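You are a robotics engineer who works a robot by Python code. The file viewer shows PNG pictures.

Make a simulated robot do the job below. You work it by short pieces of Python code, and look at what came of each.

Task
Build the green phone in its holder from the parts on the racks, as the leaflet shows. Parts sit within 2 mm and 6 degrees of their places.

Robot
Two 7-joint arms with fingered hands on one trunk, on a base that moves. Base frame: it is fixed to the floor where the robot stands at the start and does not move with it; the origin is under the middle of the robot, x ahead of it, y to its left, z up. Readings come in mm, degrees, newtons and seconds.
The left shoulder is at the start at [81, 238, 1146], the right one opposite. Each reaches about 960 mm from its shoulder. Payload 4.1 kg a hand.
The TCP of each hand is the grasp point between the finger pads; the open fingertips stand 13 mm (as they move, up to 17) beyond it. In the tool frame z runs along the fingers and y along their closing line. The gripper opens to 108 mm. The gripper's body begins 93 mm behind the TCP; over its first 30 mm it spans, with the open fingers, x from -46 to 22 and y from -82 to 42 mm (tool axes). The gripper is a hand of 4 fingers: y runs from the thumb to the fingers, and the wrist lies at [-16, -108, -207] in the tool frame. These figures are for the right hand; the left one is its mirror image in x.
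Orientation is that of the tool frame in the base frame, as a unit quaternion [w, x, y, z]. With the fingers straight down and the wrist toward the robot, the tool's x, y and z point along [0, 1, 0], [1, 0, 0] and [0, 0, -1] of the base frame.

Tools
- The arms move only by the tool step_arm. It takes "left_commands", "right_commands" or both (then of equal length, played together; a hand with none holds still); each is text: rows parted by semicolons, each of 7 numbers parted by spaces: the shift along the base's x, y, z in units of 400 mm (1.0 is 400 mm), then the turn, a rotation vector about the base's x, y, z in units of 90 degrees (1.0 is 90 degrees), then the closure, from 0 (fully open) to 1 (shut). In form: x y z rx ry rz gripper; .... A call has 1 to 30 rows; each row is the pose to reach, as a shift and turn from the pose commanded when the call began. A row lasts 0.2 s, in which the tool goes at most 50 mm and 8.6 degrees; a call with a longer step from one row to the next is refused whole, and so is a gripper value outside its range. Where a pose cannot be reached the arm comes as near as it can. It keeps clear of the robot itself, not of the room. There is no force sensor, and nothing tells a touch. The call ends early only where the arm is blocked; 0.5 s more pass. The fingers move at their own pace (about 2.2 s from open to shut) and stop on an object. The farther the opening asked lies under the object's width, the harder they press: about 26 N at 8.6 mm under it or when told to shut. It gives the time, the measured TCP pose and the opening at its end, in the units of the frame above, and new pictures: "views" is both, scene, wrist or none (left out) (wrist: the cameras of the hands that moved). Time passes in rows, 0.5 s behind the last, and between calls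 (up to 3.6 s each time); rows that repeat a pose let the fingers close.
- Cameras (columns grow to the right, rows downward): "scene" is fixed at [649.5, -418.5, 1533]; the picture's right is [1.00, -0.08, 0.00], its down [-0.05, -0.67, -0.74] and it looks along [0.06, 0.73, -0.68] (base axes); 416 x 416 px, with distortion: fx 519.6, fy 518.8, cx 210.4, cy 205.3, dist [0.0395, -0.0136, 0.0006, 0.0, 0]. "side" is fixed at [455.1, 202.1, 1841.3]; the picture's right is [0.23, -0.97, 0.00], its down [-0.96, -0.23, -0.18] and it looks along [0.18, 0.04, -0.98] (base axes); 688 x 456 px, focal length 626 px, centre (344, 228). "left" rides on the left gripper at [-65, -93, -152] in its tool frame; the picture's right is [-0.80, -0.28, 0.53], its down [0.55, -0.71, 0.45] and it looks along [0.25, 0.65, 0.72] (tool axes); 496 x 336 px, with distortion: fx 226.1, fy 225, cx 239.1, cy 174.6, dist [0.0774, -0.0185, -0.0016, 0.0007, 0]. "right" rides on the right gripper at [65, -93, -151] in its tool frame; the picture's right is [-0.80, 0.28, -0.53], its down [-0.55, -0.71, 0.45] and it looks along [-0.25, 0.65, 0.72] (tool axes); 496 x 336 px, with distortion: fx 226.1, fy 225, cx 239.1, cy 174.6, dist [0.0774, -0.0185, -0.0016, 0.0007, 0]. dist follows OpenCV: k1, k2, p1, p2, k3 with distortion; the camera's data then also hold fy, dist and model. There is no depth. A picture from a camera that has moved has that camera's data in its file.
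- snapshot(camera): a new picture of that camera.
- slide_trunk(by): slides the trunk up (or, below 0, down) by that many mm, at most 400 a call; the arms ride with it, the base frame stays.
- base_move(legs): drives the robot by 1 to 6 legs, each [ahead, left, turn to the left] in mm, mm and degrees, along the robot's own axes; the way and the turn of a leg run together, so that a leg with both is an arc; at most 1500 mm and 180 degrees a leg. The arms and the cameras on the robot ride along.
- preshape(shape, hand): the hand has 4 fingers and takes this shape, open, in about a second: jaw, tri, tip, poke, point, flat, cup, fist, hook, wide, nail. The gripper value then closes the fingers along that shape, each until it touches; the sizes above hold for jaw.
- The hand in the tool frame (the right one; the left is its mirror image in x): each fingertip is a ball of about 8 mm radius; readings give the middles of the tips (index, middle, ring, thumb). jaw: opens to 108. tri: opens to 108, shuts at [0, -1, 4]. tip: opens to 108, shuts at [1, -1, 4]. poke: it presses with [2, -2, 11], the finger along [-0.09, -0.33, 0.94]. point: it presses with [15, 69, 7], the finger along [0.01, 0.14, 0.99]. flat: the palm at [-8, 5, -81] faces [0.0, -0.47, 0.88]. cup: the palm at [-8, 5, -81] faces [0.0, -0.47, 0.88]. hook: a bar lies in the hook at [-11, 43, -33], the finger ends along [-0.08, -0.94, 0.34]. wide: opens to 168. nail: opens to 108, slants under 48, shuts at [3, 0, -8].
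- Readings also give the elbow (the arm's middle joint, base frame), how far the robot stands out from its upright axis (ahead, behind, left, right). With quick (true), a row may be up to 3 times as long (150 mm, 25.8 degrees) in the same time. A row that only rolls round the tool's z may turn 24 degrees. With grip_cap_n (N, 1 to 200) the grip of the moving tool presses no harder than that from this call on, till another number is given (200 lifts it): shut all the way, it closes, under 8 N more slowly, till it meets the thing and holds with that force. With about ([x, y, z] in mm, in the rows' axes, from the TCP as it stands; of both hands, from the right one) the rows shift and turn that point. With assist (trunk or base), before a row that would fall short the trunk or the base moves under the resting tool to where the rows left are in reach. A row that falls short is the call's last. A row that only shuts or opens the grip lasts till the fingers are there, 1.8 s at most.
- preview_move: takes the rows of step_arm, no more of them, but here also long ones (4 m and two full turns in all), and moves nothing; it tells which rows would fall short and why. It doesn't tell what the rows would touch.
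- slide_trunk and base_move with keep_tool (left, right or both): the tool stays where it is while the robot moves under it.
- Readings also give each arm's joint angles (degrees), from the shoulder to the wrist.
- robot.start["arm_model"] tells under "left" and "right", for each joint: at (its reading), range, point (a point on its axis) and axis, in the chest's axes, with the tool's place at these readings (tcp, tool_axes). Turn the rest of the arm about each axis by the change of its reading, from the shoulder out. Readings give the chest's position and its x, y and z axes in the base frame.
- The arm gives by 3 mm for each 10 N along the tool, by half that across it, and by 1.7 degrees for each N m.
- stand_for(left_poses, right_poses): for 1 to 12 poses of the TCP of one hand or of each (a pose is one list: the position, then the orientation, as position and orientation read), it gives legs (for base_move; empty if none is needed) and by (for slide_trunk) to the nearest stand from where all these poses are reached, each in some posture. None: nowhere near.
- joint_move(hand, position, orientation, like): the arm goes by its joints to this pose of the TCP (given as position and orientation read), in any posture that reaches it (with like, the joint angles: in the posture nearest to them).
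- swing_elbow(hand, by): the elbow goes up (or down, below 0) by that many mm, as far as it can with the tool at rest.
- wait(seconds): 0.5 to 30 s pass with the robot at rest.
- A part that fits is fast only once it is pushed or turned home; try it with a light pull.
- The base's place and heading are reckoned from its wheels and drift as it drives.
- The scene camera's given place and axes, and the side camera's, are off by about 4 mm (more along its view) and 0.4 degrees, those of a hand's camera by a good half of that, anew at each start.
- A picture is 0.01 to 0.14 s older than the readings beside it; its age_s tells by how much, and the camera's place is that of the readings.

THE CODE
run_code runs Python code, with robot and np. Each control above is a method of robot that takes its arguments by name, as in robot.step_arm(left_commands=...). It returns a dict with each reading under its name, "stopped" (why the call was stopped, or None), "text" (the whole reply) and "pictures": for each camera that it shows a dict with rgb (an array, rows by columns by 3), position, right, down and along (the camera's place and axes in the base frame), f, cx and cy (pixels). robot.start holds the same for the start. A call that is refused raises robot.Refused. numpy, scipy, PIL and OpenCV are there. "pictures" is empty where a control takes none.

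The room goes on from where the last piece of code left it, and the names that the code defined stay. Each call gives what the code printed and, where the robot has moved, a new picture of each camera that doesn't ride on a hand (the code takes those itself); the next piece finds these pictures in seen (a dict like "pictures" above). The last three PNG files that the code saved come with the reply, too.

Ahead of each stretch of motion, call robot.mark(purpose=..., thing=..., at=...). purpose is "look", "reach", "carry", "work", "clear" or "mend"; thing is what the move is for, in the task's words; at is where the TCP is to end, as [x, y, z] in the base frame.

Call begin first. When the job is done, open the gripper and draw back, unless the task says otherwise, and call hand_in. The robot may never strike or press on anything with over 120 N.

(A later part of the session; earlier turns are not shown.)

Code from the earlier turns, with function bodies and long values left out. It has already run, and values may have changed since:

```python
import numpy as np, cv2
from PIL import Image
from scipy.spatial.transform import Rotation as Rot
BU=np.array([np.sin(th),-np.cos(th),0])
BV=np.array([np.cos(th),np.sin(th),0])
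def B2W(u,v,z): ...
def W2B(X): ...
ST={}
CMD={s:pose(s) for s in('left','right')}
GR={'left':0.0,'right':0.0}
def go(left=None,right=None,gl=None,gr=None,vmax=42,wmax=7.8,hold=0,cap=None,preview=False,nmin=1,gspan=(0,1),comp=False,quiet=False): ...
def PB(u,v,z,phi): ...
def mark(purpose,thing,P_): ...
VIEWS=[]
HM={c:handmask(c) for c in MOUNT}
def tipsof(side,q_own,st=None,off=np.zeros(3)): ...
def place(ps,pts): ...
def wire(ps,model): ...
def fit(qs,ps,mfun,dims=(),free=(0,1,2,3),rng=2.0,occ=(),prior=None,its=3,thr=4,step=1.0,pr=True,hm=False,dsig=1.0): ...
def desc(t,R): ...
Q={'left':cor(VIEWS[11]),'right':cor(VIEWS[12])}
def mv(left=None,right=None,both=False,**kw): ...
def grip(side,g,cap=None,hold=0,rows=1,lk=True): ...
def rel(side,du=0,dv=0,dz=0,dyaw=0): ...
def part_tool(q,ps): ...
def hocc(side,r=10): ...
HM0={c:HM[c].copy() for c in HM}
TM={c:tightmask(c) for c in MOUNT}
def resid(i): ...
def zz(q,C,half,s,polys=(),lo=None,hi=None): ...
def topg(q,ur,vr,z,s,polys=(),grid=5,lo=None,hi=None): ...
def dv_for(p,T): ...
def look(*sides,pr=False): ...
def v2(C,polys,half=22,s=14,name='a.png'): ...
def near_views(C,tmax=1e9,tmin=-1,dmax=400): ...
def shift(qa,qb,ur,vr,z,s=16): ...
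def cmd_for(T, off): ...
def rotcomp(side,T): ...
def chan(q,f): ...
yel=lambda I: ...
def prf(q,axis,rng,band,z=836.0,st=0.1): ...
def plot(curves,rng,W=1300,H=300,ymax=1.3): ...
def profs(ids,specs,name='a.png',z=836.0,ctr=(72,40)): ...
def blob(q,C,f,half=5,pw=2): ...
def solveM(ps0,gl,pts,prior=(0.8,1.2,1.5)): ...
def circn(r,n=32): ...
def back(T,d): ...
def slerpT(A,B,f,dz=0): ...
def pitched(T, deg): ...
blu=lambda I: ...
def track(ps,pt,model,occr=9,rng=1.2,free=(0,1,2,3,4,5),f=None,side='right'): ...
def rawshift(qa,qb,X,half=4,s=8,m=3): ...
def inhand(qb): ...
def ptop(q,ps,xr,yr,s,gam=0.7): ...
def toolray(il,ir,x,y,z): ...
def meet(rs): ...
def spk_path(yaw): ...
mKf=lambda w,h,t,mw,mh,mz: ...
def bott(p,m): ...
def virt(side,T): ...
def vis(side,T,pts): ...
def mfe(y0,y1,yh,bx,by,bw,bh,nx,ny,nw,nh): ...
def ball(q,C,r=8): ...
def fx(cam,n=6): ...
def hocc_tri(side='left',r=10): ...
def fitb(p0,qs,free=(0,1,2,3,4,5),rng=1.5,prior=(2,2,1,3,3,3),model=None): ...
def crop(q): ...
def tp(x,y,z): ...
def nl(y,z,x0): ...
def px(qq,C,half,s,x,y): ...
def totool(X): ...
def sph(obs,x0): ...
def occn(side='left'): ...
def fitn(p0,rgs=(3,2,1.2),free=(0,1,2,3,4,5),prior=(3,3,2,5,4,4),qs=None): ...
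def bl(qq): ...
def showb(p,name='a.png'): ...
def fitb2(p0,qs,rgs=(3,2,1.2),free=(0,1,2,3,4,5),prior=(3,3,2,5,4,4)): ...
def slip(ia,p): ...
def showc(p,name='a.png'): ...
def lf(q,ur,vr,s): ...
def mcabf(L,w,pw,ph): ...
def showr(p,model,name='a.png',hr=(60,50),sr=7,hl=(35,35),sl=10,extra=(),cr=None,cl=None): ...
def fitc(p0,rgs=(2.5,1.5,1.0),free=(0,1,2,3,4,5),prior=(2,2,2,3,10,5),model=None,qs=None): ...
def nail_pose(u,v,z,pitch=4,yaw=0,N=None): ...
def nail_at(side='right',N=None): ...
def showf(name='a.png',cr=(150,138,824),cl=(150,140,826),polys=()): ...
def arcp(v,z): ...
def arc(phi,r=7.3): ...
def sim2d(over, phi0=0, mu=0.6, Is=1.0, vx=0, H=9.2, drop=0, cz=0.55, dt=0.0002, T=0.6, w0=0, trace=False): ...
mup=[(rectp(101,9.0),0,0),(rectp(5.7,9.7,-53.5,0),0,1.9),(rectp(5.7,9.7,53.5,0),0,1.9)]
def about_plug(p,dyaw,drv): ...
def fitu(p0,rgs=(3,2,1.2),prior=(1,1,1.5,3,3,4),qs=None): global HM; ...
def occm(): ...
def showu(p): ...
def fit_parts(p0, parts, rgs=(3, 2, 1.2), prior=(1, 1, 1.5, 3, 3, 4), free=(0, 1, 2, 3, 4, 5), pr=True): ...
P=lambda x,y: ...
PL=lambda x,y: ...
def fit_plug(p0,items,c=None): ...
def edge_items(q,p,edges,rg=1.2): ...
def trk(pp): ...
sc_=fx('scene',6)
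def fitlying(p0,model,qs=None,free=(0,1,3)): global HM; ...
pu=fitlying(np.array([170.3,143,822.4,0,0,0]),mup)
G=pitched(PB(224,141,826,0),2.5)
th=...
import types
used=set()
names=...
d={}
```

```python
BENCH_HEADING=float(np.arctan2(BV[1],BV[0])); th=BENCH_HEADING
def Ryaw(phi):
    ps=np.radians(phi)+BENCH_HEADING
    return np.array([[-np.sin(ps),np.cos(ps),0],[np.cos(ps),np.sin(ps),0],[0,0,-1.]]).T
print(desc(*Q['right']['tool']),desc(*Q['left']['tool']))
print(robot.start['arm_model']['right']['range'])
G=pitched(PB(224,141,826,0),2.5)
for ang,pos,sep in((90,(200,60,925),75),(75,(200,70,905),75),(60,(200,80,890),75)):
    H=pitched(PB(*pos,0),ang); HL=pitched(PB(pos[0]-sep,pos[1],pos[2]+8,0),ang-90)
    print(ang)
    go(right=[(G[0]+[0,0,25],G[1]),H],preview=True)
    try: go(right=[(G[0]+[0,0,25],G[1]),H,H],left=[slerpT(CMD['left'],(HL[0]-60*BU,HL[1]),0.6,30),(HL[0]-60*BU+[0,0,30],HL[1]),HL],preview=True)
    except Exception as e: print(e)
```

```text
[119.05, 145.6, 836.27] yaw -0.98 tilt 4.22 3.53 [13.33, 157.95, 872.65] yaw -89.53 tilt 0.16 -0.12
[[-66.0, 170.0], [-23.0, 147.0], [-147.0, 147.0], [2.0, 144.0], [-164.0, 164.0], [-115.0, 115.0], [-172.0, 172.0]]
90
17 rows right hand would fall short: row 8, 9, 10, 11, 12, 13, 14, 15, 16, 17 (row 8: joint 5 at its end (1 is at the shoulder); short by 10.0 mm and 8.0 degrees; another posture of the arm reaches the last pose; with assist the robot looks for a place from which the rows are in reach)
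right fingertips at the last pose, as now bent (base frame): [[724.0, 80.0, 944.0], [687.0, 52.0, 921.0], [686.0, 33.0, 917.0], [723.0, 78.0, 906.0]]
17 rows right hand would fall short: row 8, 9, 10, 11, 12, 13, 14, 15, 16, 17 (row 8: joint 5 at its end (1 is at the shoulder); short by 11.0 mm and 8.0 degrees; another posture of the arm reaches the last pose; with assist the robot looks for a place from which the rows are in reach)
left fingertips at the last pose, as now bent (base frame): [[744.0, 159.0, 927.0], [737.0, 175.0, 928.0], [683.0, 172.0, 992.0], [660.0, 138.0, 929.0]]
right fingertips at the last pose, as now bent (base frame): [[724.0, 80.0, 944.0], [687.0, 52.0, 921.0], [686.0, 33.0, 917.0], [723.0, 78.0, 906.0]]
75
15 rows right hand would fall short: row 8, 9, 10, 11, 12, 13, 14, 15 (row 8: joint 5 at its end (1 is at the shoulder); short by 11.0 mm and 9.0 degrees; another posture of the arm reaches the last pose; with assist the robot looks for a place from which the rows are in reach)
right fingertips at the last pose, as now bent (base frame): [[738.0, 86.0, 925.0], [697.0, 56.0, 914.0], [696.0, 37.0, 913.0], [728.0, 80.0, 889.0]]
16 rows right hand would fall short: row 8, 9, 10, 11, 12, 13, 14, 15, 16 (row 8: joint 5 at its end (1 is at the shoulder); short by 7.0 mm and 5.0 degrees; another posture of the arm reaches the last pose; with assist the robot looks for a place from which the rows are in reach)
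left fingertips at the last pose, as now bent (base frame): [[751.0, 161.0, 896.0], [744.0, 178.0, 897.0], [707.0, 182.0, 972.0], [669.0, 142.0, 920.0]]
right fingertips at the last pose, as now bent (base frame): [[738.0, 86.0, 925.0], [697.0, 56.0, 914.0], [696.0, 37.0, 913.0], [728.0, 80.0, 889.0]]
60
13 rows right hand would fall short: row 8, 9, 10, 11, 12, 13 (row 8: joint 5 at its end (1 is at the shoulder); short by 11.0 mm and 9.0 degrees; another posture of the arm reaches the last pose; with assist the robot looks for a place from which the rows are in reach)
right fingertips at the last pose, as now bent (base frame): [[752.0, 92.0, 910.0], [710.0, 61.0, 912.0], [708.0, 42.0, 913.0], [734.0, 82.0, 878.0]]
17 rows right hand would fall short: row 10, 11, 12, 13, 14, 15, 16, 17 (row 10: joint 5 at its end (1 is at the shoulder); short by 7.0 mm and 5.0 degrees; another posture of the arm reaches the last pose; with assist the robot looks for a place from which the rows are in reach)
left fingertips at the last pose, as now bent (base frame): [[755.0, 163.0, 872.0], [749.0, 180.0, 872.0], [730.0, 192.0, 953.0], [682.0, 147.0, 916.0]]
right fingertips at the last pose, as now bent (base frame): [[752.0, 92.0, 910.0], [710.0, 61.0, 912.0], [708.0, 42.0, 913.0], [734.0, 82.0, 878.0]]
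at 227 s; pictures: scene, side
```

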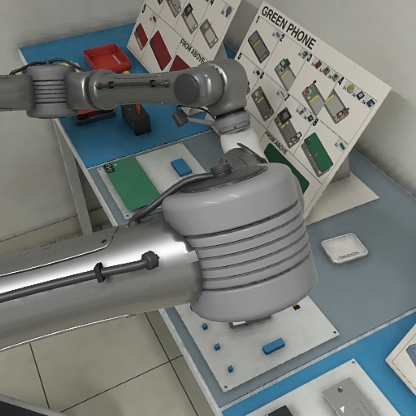

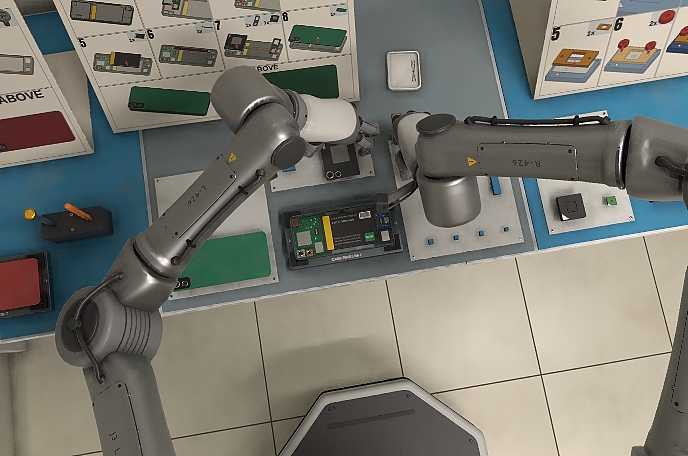

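```python
def prev(left=None,right=None,n=4):
    kw={}
    for s,Ws in(('left',left),('right',right)):
        if Ws is None: continue
        p0,R0=CMD[s]; rows=[]; A_=CMD[s]; last=np.zeros(3)
        for w in Ws:
            for f in np.arange(1,n+1)/n:
                T_=slerpT(A_,w,f); rv=Rot.from_matrix(T_[1]@R0.T).as_rotvec()
                rows.append(' '.join('%.5f'%a for a in list((T_[0]-p0)/400)+list(np.degrees(rv)/90))+' %.3f'%GR[s])
            A_=w
        kw[s+'_commands']='; '.join(rows)
    try: print(robot.preview_move(**kw)['text'])
    except robot.Refused as e: print('refused',e)
GP=pitched(PB(118,143,826,0),2.5); UP=(GP[0]+[0,0,20],GP[1])
HRr=pitched(PB(150,25,910,90),55)
HLl=pitched(PB(150,120,915,-90),35)
WAIT=PB(275,60,880,90); DOWN=pitched(PB(120,140,841,-90),-30); PICK=PB(128,98,826,90)
L0=CMD['left']
prev(right=[UP,HRr,HRr,back(HRr,40),WAIT,WAIT,WAIT],left=[L0,L0,HLl,HLl,HLl,DOWN,L0],n=4)
prev(right=[UP,HRr,back(HRr,40),WAIT,(PICK[0]+[0,0,20],PICK[1]),PICK,PB(17,36,850,0)],n=4)
```

```text
right hand would fall short: row 20, 21, 22, 23, 24, 25, 26, 27, 28 (row 20: joint 3, 5 at its end (1 is at the shoulder); short by 8.0 mm and 4.0 degrees; another posture of the arm reaches the last pose; with assist the robot looks for a place from which the rows are in reach)
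left fingertips at the last pose, as now bent (base frame): [[760.0, 246.0, 867.0], [777.0, 253.0, 868.0], [773.0, 307.0, 932.0], [739.0, 331.0, 869.0]]
right fingertips at the last pose, as now bent (base frame): [[751.0, 29.0, 887.0], [771.0, 12.0, 932.0], [788.0, 15.0, 940.0], [768.0, -5.0, 889.0]]
right hand would fall short: row 16 (row 16: joint 3, 5 at its end (1 is at the shoulder); short by 8.0 mm and 4.0 degrees; another posture of the arm reaches the last pose; with assist the robot looks for a place from which the rows are in reach)
right fingertips at the last pose, as now bent (base frame): [[654.0, 250.0, 857.0], [638.0, 230.0, 902.0], [641.0, 212.0, 910.0], [620.0, 233.0, 859.0]]
at 227 s; pictures: scene, side
```

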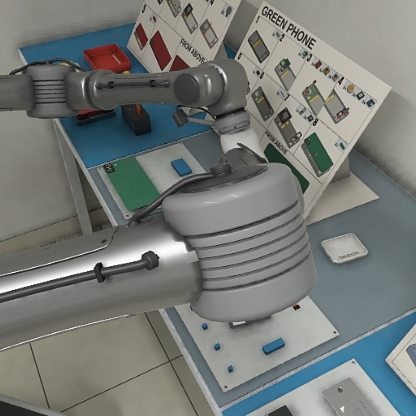

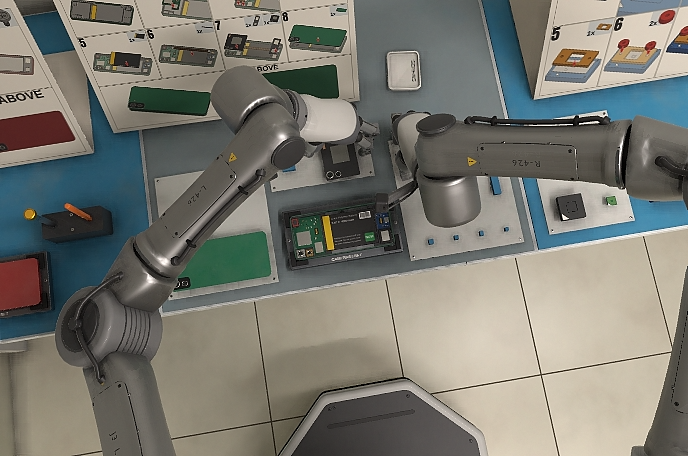

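```python
look('left','right')
sc=fx('scene',3); sd=fx('side',3)
Image.fromarray(np.hstack([Q['left']['rgb'],Q['right']['rgb']])).resize((1984,672),Image.BICUBIC).save('a.png')
Image.fromarray(sc['rgb']).resize((1248,1248),Image.BICUBIC).save('b.png')
Image.fromarray(sd['rgb']).resize((1376,912),Image.BICUBIC).save('c.png')
print(ST)
```

```text
#261 left [13.33, 157.95, 872.65] yaw -89.53 tilt 0.16 -0.12 | true-cmd [-3.17, -2.55, 0.15] open 71.0 [-9.0, 42.7, 4.9] [5.1, -43.5, 2.4] [n 39 med 0.06 sd 0.25 ph [0.4, 0.2, 0.23]]
#262 right [119.05, 145.61, 836.27] yaw -0.97 tilt 4.22 3.53 | true-cmd [-2.01, -1.54, -1.18] open 22.6 [3.0, 18.8, -6.6] [0.1, -19.2, -9.6] [n 14 med 0.06 sd 0.28 ph [0.4, -0.15, 0.05]]
{'stopped': None, 'clock': 226.7, 'left_position': [749.8, 288.0, 872.5], 'left_orientation': [0.001, 0.979, 0.204, 0.0], 'left_opening': 71.0, 'left_shape': 'tri', 'left_fingertips': [[-9.0, 42.7, 4.9], [9.6, 42.8, 3.3], [27.5, -7.7, -60.6], [5.1, -43.5, 2.4]], 'left_joint angles': [62.2, 29.1, -45.0, 86.4, 84.7, -75.1, -32.2], 'left_elbow': [386.5, 503.1, 1016.9], 'right_position': [781.6, 187.1, 837.5], 'right_orientation': [-0.008, 0.557, 0.829, 0.049], 'right_opening': 22.6, 'right_shape': 'nail', 'right_fingertips': [[3.0, 18.8, -6.6], [-10.4, -3.9, -52.5], [-27.2, -7.8, -60.4], [0.1, -19.2, -9.6]], 'right_joint angles': [99.6, 45.4, -110.2, 99.4, -128.9, 49.1, -79.2], 'right_elbow': [663.3, -138.5, 1254.1], 'trunk travel left (down, up)': [-646.0, 294.0], 'robot x, y, heading': [120.8, 22.9, 23.1], 'stands out': [750.0, 289.0, 410.0, 457.0], 'chest position': [137.2, 20.7, 1140.0], 'chest axes': [[0.9184, 0.3955, -0.0134], [-0.3954, 0.9185, 0.0086], [0.0157, -0.0026, 0.9999]], 'arm_model': {'left': {'at': [25.51, 86.32, 9.52, 131.58, 82.01, -91.92, 47.23], 'range':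 [[-66.0, 170.0], [-23.0, 147.0], [-147.0, 147.0], [2.0, 144.0], [-164.0, 164.0], [-115.0, 115.0], [-172.0, 172.0]], 'point': [[46.7, 164.1, -0.8], [56.0, 237.1, 1.5], [73.7, 350.6, -1.5], [140.6, 611.8, 9.4], [214.6, 554.7, 67.9], [365.1, 432.8, 198.8], [399.8, 433.3, 156.1]], 'axis': [[0.0061, -0.9549, -0.2967], [0.8939, -0.1278, 0.4296], [-0.154, -0.9877, 0.0265], [0.563, -0.1098, -0.8192], [-0.5052, 0.7387, -0.4462], [-0.5695, -0.6738, -0.4707], [-0.6311, -0.0085, 0.7757]], 'slides': [False, False, False, False, False, False, False], 'tcp': [481.0, 418.8, -4.2], 'tool_axes': [[0.0001, 0.9999, 0.0111], [0.9993, -0.0005, 0.0371], [0.0371, 0.011, -0.9992]]}, 'right': {'at': [90.51, 49.51, -59.63, 104.69, -113.55, 91.96, -108.44], 'range': [[-66.0, 170.0], [-23.0, 147.0], [-147.0, 147.0], [2.0, 144.0], [-164.0, 164.0], [-115.0, 115.0], [-172.0, 172.0]], 'point': [[46.7, -167.2, -1.2], [68.0, -234.3, 20.1], [164.7, -292.8, 40.9], [404.4, -402.4, 98.5], [457.3, -311.0, 130.2], [459.6, -77.6, 141.8], [494.6, -77.6, 99.3]], 'axis': [[-0.006, -0.9557, 0.2942], [0.0283, -0.2942, -0.9553], [0.8415, -0.5088, 0.1817], [-0.2972, -0.1552, 0.9421], [0.223, 0.9481, 0.2265], [-0.7323, 0.3163, -0.603], [0.6354, -0.0011, -0.7722]], 'slides': [False, False, False, False, False, False, False], 'tcp': [576.6, -61.6, -60.4], 'tool_axes': [[0.0007, 1.0, -0.0008], [0.9991, -0.0007, 0.0427], [0.0427, -0.0009, -0.9991]]}}, "left joints allow a turn about the tool's z of": [60.0, -110.0], "right joints allow a turn about the tool's z of": [310.0, -140.0]}
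at 227 s; pictures: a.png, b.png, c.png
```

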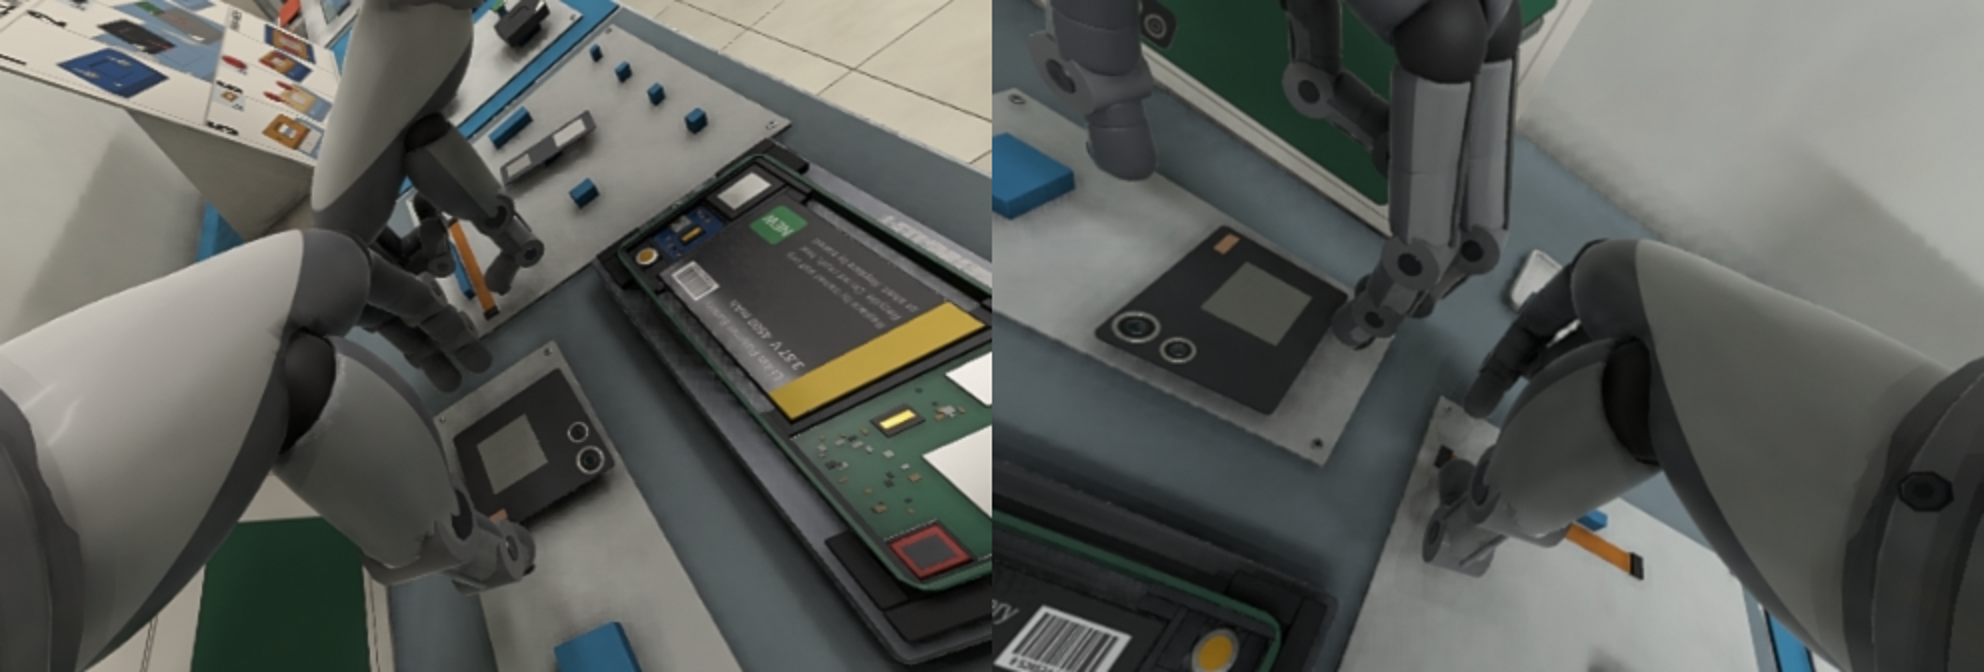

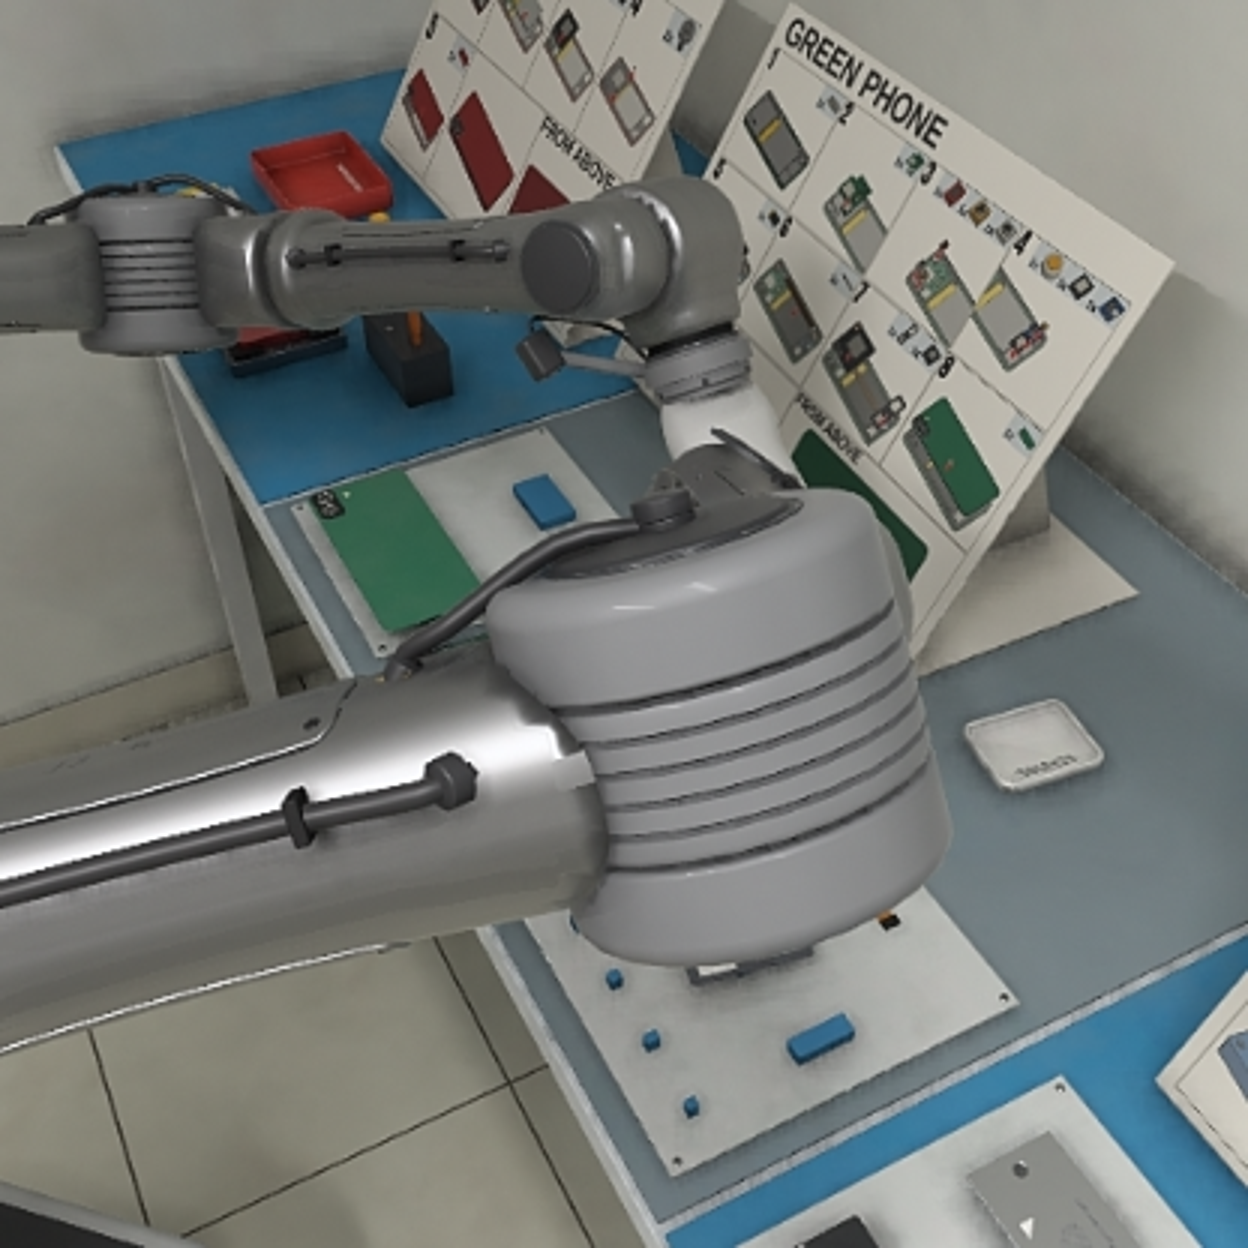

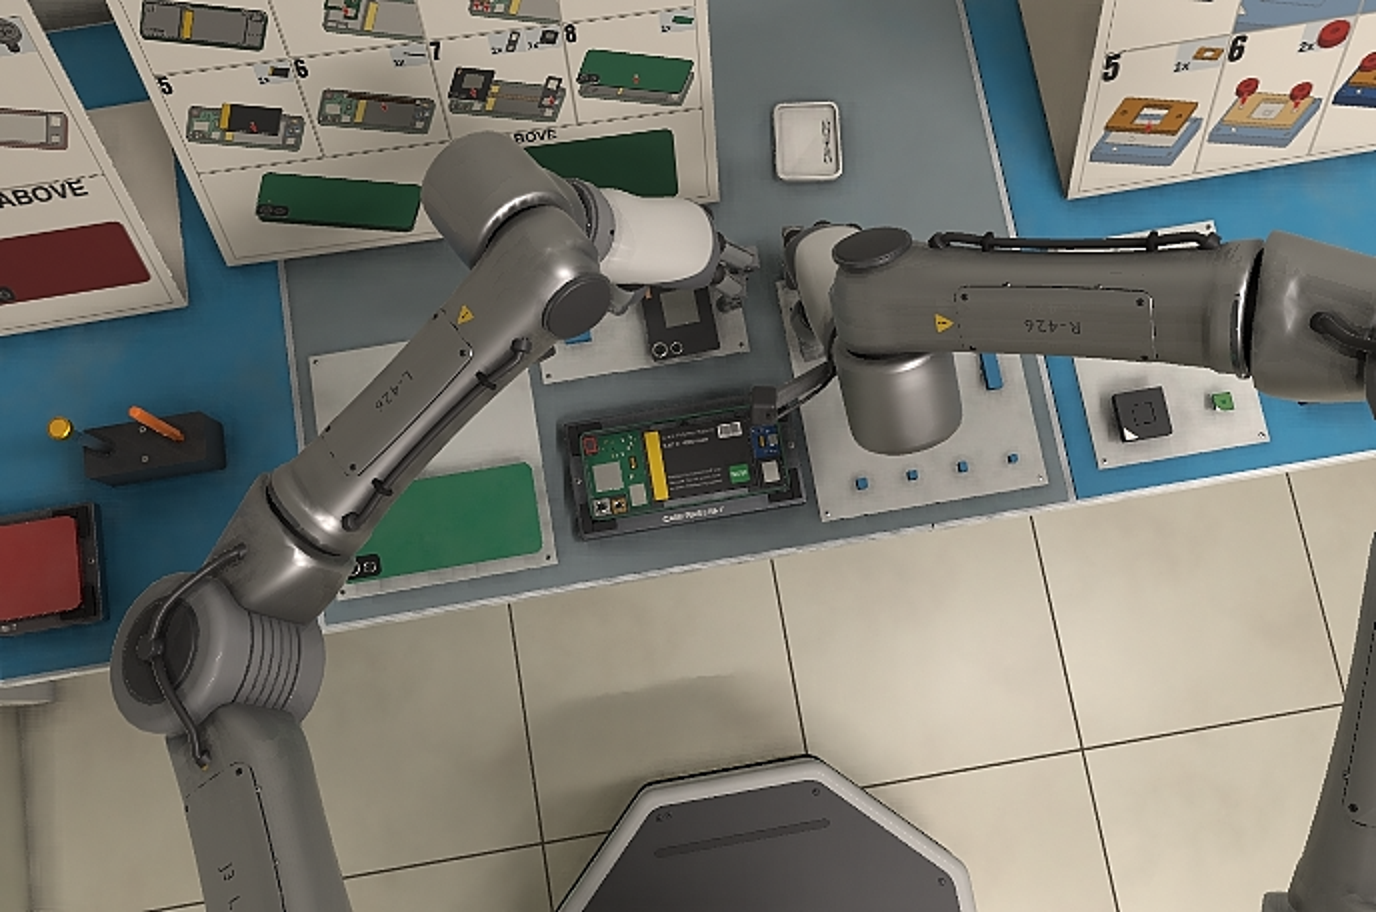

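```python
print(pu, mup)
pu=fitlying(np.array(pu,float),mup)
print(pu.round(2), W2B(place(pu,[(-53.4,0,0)])[0]).round(2))
showr(pu,mup,hr=(75,50),sr=6,hl=(30,30),sl=10,cr=(165,144,826),cl=(130,144,824))
GP=pitched(PB(118,143,826,0),2.5)
HRr=pitched(PB(150,25,910,90),55)
HLl=pitched(PB(150,111,915,-90),35)
DOWN=pitched(PB(128,120,841,-90),-30)
DOWN2=pitched(PB(128,120,841,-90),-38)
UPc=pitched(PB(118,143,850,0),2.5)
PARK=PB(13,158,873,-90)
prev(left=[PARK,PARK,PARK,HLl,HLl,DOWN,DOWN2],right=[GP,UPc,HRr,HRr,back(HRr,45),back(HRr,45),back(HRr,45)],n=4)
```

```text
[170.5 144.8 822.4   0.3   0.    0. ] [([(-50.5, -4.5), (50.5, -4.5), (50.5, 4.5), (-50.5, 4.5)], 0, 0), ([(-56.35, -4.85), (-50.65, -4.85), (-50.65, 4.85), (-56.35, 4.85)], 0, 1.9), ([(50.65, -4.85), (56.35, -4.85), (56.35, 4.85), (50.65, 4.85)], 0, 1.9)]
pose [170.52, 144.79, 822.4, 0.23, 0.0, 0.0] dims [] sd [0.08, 0.06, 0.1] | n,med px [(262, 20, 0.23), (261, 159, 0.26)]
[170.5 144.8 822.4   0.2   0.    0. ] [117.1 144.6 822.4]
every row is in reach
left fingertips at the last pose, as now bent (base frame): [[761.0, 139.0, 810.0], [778.0, 145.0, 811.0], [794.0, 153.0, 893.0], [748.0, 206.0, 864.0]]
right fingertips at the last pose, as now bent (base frame): [[690.0, 84.0, 955.0], [720.0, 42.0, 962.0], [740.0, 41.0, 964.0], [701.0, 63.0, 925.0]]
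at 227 s; pictures: scene, side, a.png
```

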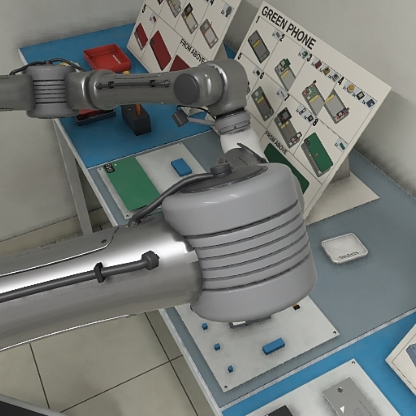

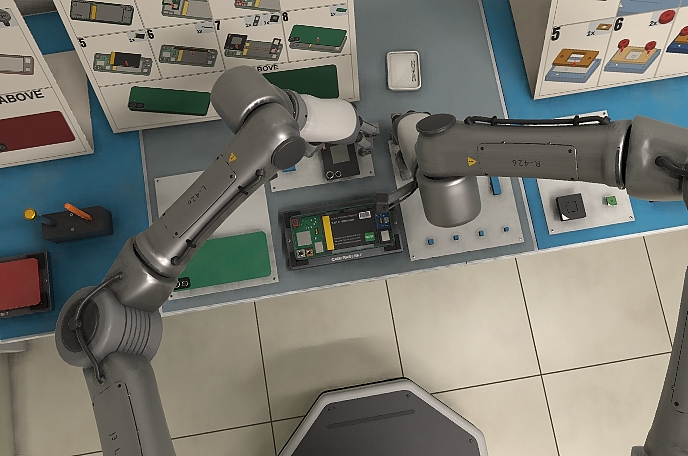

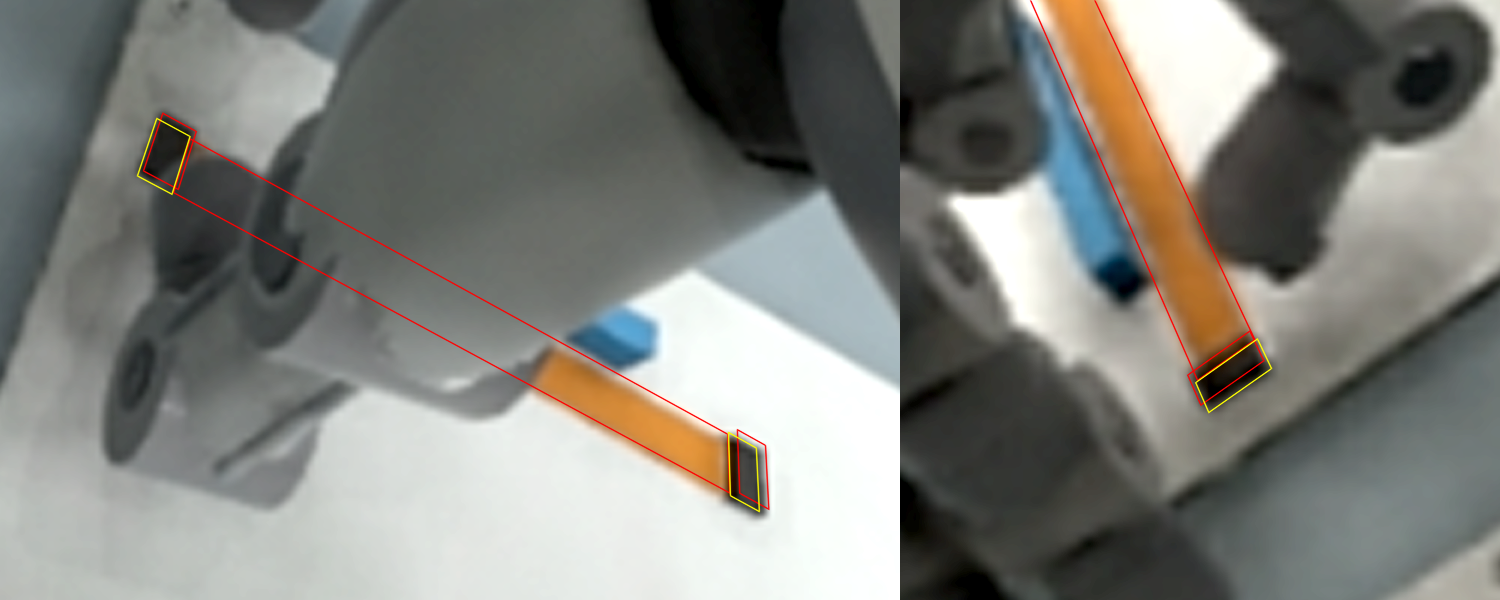

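```python
GP=pitched(PB(118.4,142.3,826.4,-1.0),2.6)
G1=pitched(PB(118.4,142.3,830,-1.0),2.6)
mark('mend','flex cable',GP)
off=(-2.2,-1.7,-1.0)
mv(right=[rotcomp('right',cmd_for(w,off)) for w in (G1,GP)],gr=0.82,comp=False,vmax=5,nmin=3,both=True)
showr(pu,mup,hr=(30,25),sr=14,hl=(30,25),sl=14,cr=(120,144,824),cl=(120,144,824))
```

```text
#263 left [13.43, 158.0, 872.68] yaw -89.53 tilt 0.13 -0.10 | true-cmd [-3.07, -2.5, 0.18] open 71.0 [-9.0, 42.7, 4.9] [5.1, -43.5, 2.4] [n 38 med 0.09 sd 0.27 ph [0.4, 0.19, 0.23]]
#264 right [117.39, 142.21, 826.09] yaw -0.99 tilt 2.39 0.12 | true-cmd [-3.21, -1.79, -1.31] open 20.5 [2.6, 18.3, -6.5] [1.3, -18.5, -9.3] [n 17 med 0.08 sd 0.27 ph [0.4, -0.15, 0.05]]
at 229 s; pictures: scene, side, a.png
```

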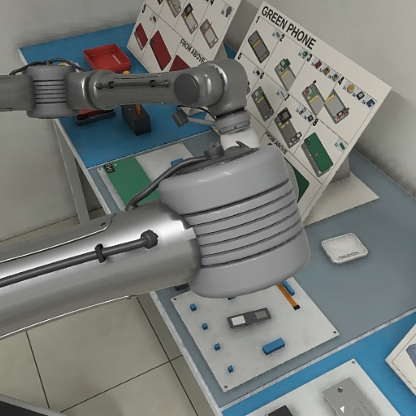

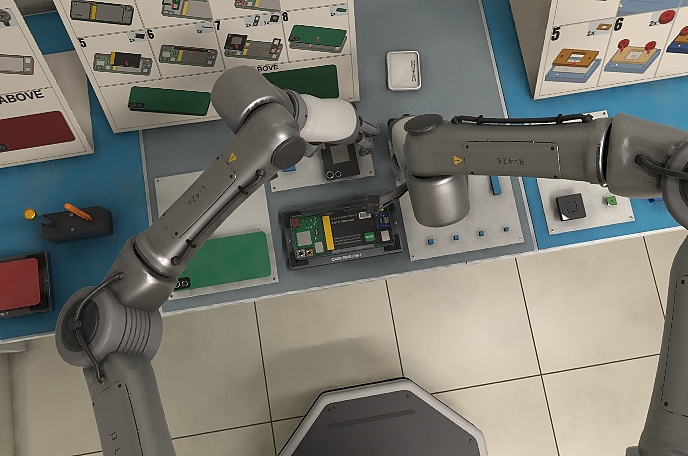

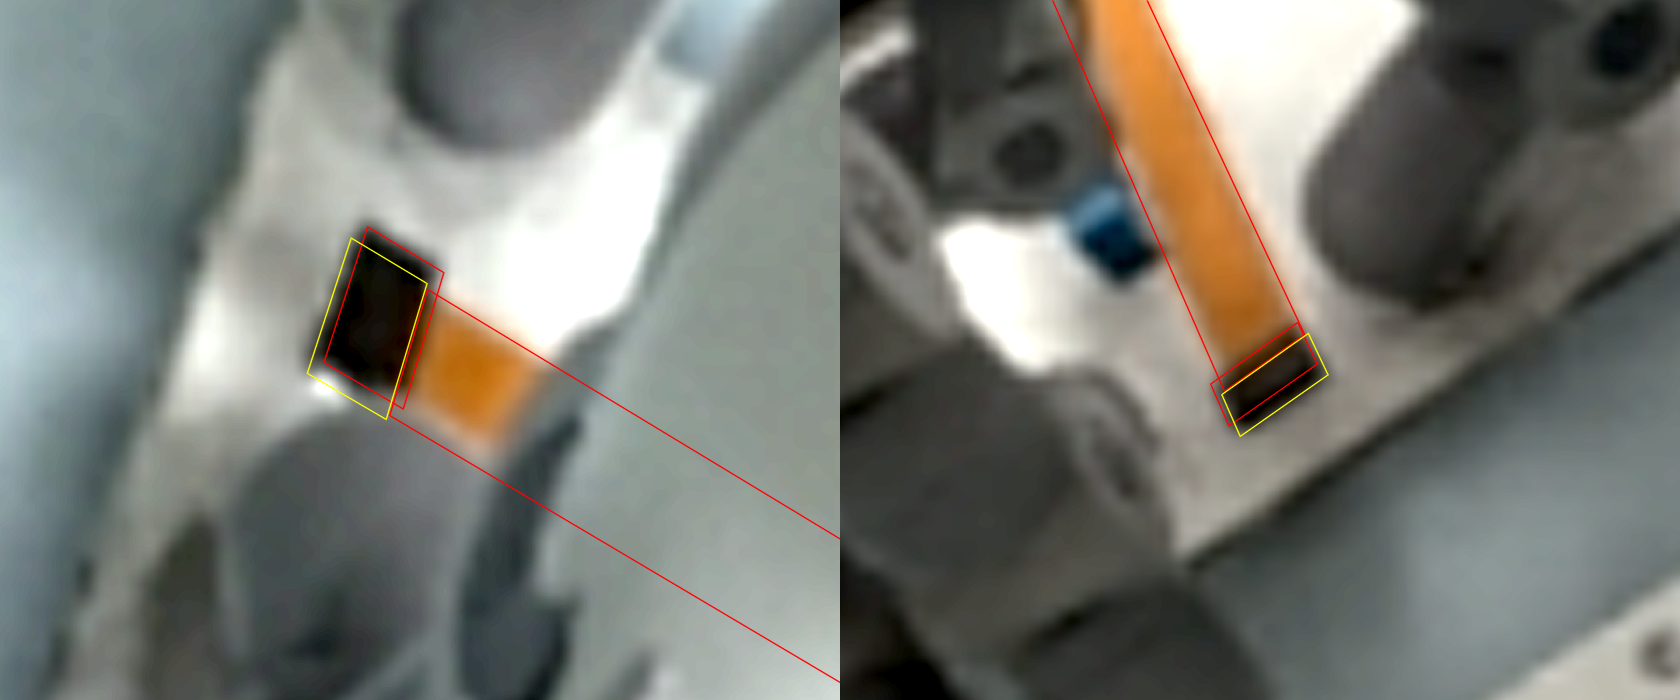

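```python
mark('mend','flex cable',GP)
go(right=[rel('right',1.3,0,0.15)],quiet=True)
look('right')
t_=W2B(Q['right']['tool'][0]); print(t_)
if 117.9<t_[0]<119.6:
    grip('right',1.0,cap=5)
    pc=fitc(pu.copy(),model=mup)
    print(pc.round(2), part_tool(Q['right'],pc)[0].round(2))
    showr(pc,mup,hr=(75,50),sr=6,hl=(30,30),sl=10,cr=(165,144,826),cl=(130,144,824))
```

```text
#265 right [119.73, 142.29, 826.73] yaw -1.03 tilt 2.45 0.04 | true-cmd [-2.17, -1.71, -0.82] open 20.5 [2.6, 18.3, -6.5] [1.3, -18.5, -9.3] [n 17 med 0.08 sd 0.26 ph [0.4, -0.15, 0.05]]
[119.7 142.3 826.7]
at 229 s; pictures: scene, side
```

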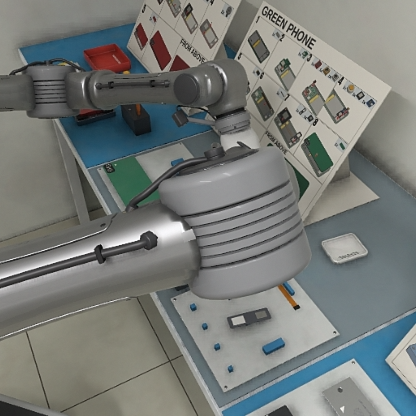

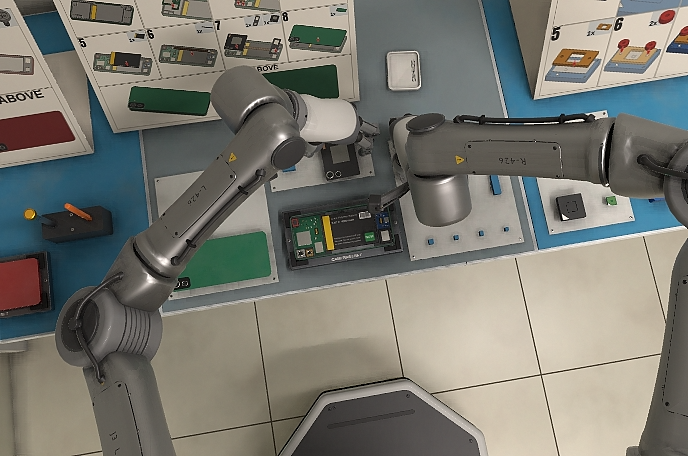

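```python
go(right=[rel('right',-0.2,0,-0.6)],quiet=True)
look('right')
t_=W2B(Q['right']['tool'][0]); print(t_)
if 117.8<t_[0]<120.0 and t_[2]<826.5:
    grip('right',1.0,cap=5)
    pc=fitc(pu.copy(),model=mup)
    print(pc.round(2), part_tool(Q['right'],pc)[0].round(2))
    showr(pc,mup,hr=(75,50),sr=6,hl=(30,30),sl=10,cr=(165,144,826),cl=(130,144,824))
```

```text
#266 right [120.22, 142.81, 826.42] yaw -1.04 tilt 2.36 -0.03 | true-cmd [-1.48, -1.19, -0.53] open 20.5 [2.6, 18.3, -6.5] [1.3, -18.5, -9.3] [n 17 med 0.05 sd 0.25 ph [0.4, -0.15, 0.05]]
[120.2 142.8 826.4]
at 230 s; pictures: scene, side
```

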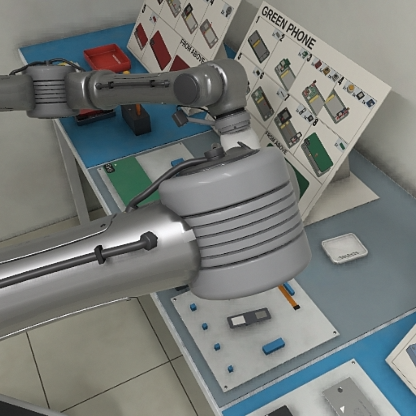

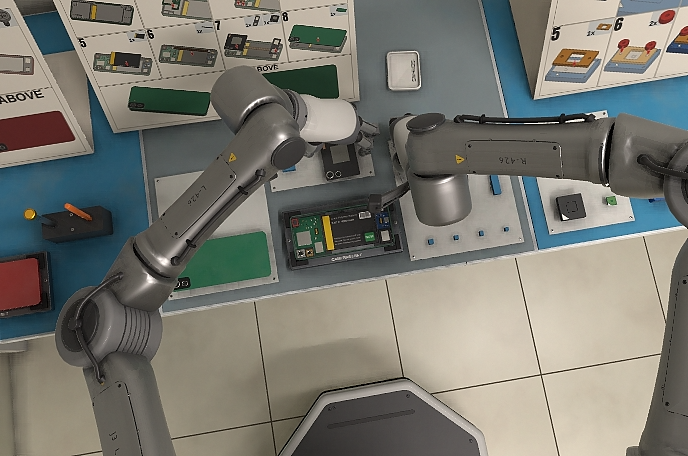

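```python
look('left')
tp=tipsof('right',Q['right'],off=np.array([0,1.5,3.7]))
ex=[(ball(Q['right'],tp[0]),(0,255,0)),(ball(Q['right'],tp[3]),(0,255,0))]
ex2=[(ball(Q['left'],tp[0]),(0,255,0)),(ball(Q['left'],tp[3]),(0,255,0))]
Image.fromarray(np.hstack([zz(Q['right'],B2W(120,144,824),(30,35),14,wire(pu,mup)+ex),zz(Q['left'],B2W(120,140,826),(30,35),14,wire(pu,mup)+ex2)])).save('a.png')
print([W2B(x).round(1) for x in tp])
print([ (i,VIEWS[i]['st']['right_fingertips'][0],VIEWS[i]['st']['right_fingertips'][3],VIEWS[i]['st']['right_opening']) for i in range(245,262) if VIEWS[i].get('st')])
```

```text
#267 left [13.31, 157.92, 872.73] yaw -89.55 tilt 0.16 -0.10 | true-cmd [-3.19, -2.58, 0.23] open 71.0 [-9.0, 42.7, 4.9] [5.1, -43.5, 2.4] [n 37 med 0.07 sd 0.26 ph [0.4, 0.17, 0.22]]
[array([118. , 162.5, 830. ]), array([129.9, 138.3, 874.1]), array([147. , 133.3, 880.7]), array([118.6, 125.6, 831.3])]
[(245, [0.8, 25.6, -7.1], [-0.5, -26.4, -8.6], 34.3), (246, [0.8, 25.6, -7.1], [-0.3, -25.0, -7.9], 33.3), (247, [0.8, 25.6, -7.1], [-0.3, -25.0, -7.9], 33.3), (248, [2.3, 17.9, -7.7], [1.5, -17.6, -10.2], 22.2), (249, [2.3, 17.9, -7.7], [1.5, -17.6, -10.2], 22.2), (250, [2.4, 16.4, -8.1], [1.2, -17.9, -9.1], 18.6), (251, [3.3, 8.4, -6.8], [1.6, -9.8, -7.7], 0.3), (252, [3.3, 8.4, -6.8], [1.6, -9.8, -7.7], 0.3), (253, [3.3, 9.7, -6.8], [1.4, -9.4, -8.1], 0.0), (254, [3.3, 9.7, -6.8], [1.4, -9.4, -8.1], 0.0), (255, [3.3, 9.7, -6.8], [1.4, -9.4, -8.1], 0.0), (256, [3.3, 9.7, -6.8], [1.4, -9.4, -8.1], 0.0), (257, [3.3, 9.7, -6.8], [1.4, -9.4, -8.1], 0.0), (258, [3.3, 9.7, -6.8], [1.4, -9.4, -8.1], 0.0), (259, [3.0, 18.8, -6.6], [0.1, -19.2, -9.6], 22.6), (260, [3.0, 18.8, -6.6], [0.1, -19.2, -9.6], 22.6), (261, [3.0, 18.8, -6.6], [0.1, -19.2, -9.6], 22.6)]
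at 230 s; pictures: a.png
```

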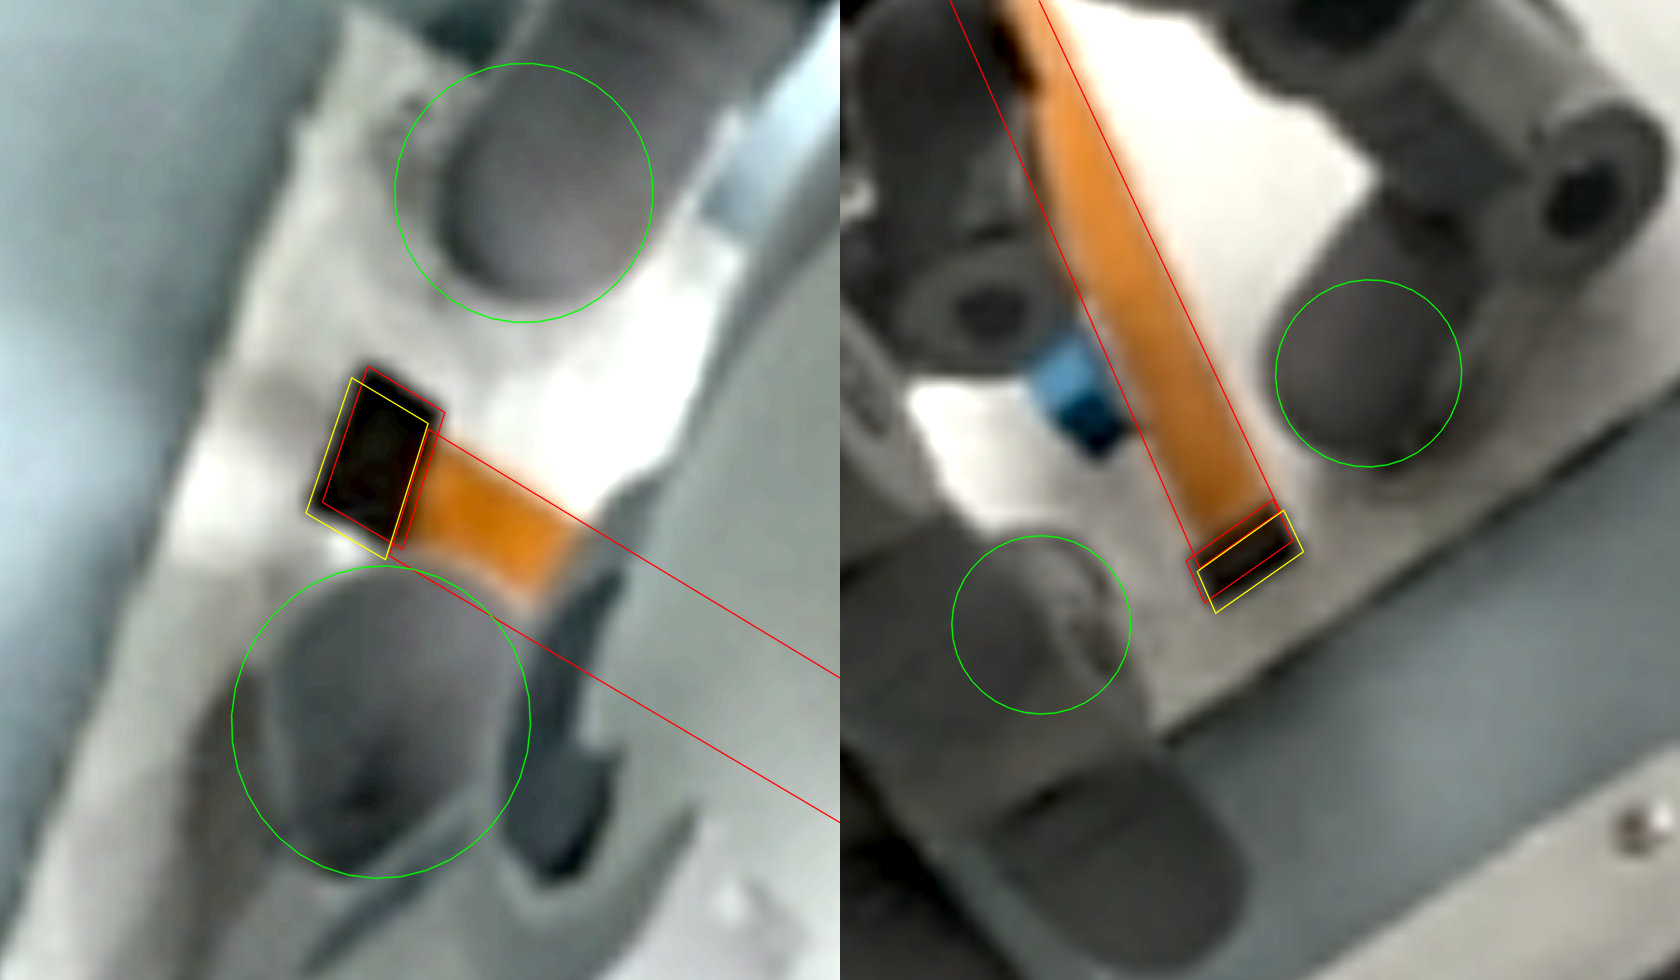

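```python
grip('right',1.0,cap=5)
pc=fitc(pu.copy(),model=mup)
print(pc.round(2), part_tool(Q['right'],pc)[0].round(2))
showr(pc,mup,hr=(75,50),sr=6,hl=(30,30),sl=10,cr=(165,144,826),cl=(130,144,824))
```

```text
#268 left [13.48, 157.95, 872.63] yaw -89.55 tilt 0.16 -0.10 | true-cmd [-3.02, -2.55, 0.13] open 71.0 [-9.0, 42.7, 4.9] [5.1, -43.5, 2.4] [n 37 med 0.06 sd 0.26 ph [0.4, 0.17, 0.22]]
#269 right [120.65, 143.16, 826.69] yaw -1.05 tilt 2.49 0.01 | true-cmd [-1.05, -0.84, -0.26] open 1.1 [2.9, 8.1, -7.2] [1.1, -10.1, -8.4] [n 16 med 0.06 sd 0.26 ph [0.4, -0.15, 0.05]]
pose [170.13, 146.75, 814.12, 0.75, -2.25, 8.26] dims [] sd [0.47, 0.14, 0.45, 0.23, 1.76, 0.19] | n,med px [(269, 1, 0.02), (268, 169, 0.34)]
[170.1 146.8 814.1   0.8  -2.2   8.3] [-49.4   4.   12.7]
at 231 s; pictures: scene, side, a.png
```

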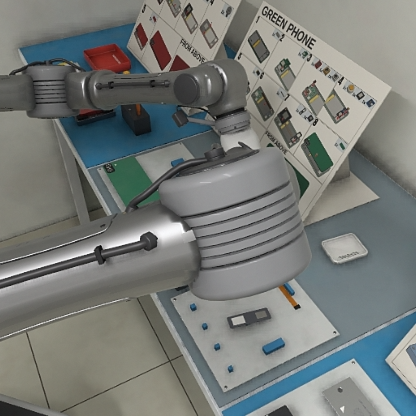

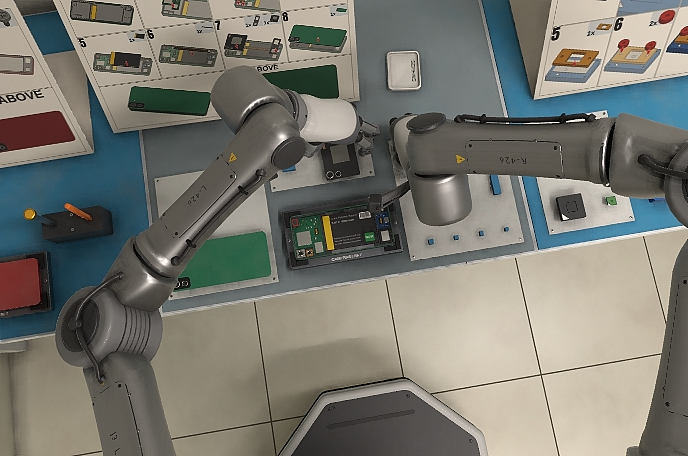

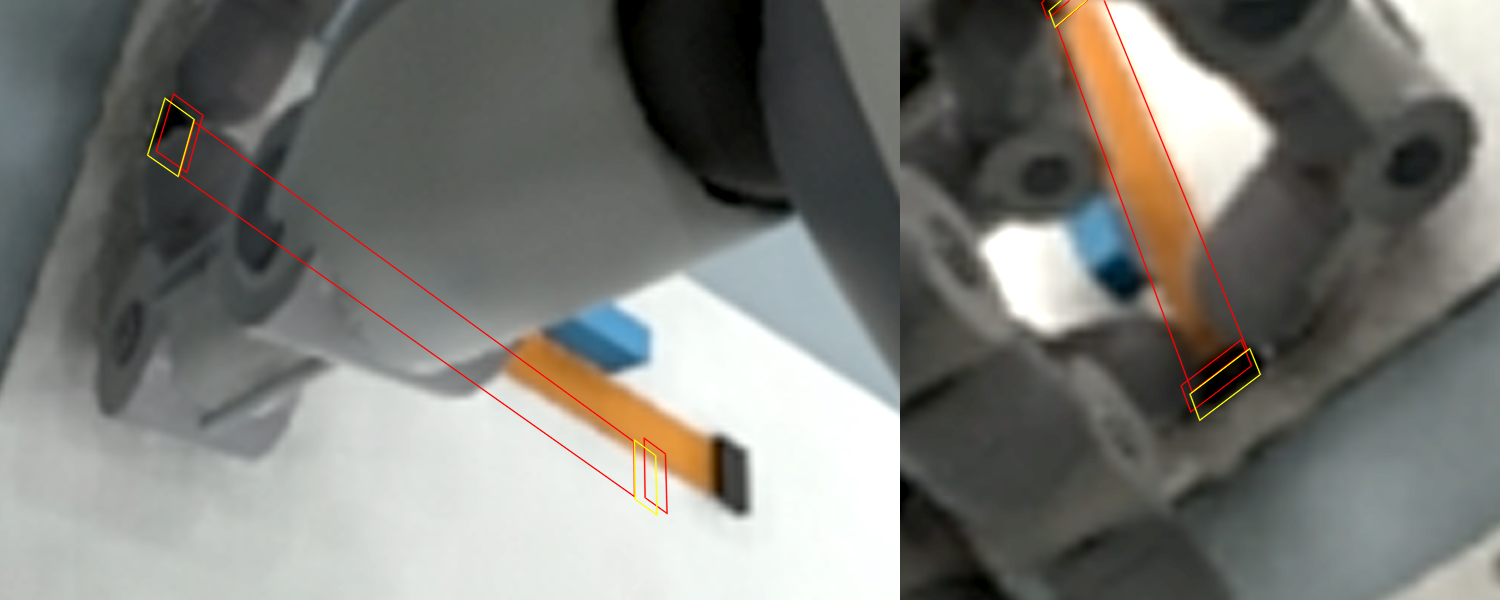

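```python
mark('mend','flex cable',HRr)
W=[rel('right',0,0,3),rel('right',0,-1,20)]
mv(right=W,comp=False,vmax=6,nmin=4,both=True)
p0=pu.copy(); p0[:3]+=W2B(Q['right']['tool'][0])-np.array([120.65,143.16,826.69])
pc=fitc(p0,model=mup,rgs=(5,3,1.5,1.0))
print(pc.round(2), part_tool(Q['right'],pc)[0].round(2))
showr(pc,mup,hr=(75,50),sr=6,hl=(30,30),sl=10,cr=(165,144,846),cl=(135,144,844))
```

```text
#270 left [13.45, 158.1, 872.42] yaw -89.56 tilt 0.14 -0.14 | true-cmd [-3.05, -2.4, -0.08] open 71.0 [-9.0, 42.7, 4.9] [5.1, -43.5, 2.4] [n 37 med 0.06 sd 0.30 ph [0.4, -0.15, 0.05]]
#271 right [119.26, 140.66, 846.13] yaw -1.07 tilt 2.24 0.11 | true-cmd [-2.44, -2.34, -0.82] open 0.4 [2.9, 8.1, -7.2] [1.8, -10.1, -7.8] [n 15 med 0.08 sd 0.28 ph [0.4, -0.15, 0.05]]
pose [168.47, 141.64, 840.64, -2.35, 43.78, 1.74] dims [] sd [0.3, 0.12, 0.38, 0.16, 1.51, 0.27] | n,med px [(271, 2, 0.06), (270, 159, 0.23)]
[168.5 141.6 840.6  -2.4  43.8   1.7] [-49.2   1.7   5.4]
at 233 s; pictures: scene, side, a.png
```

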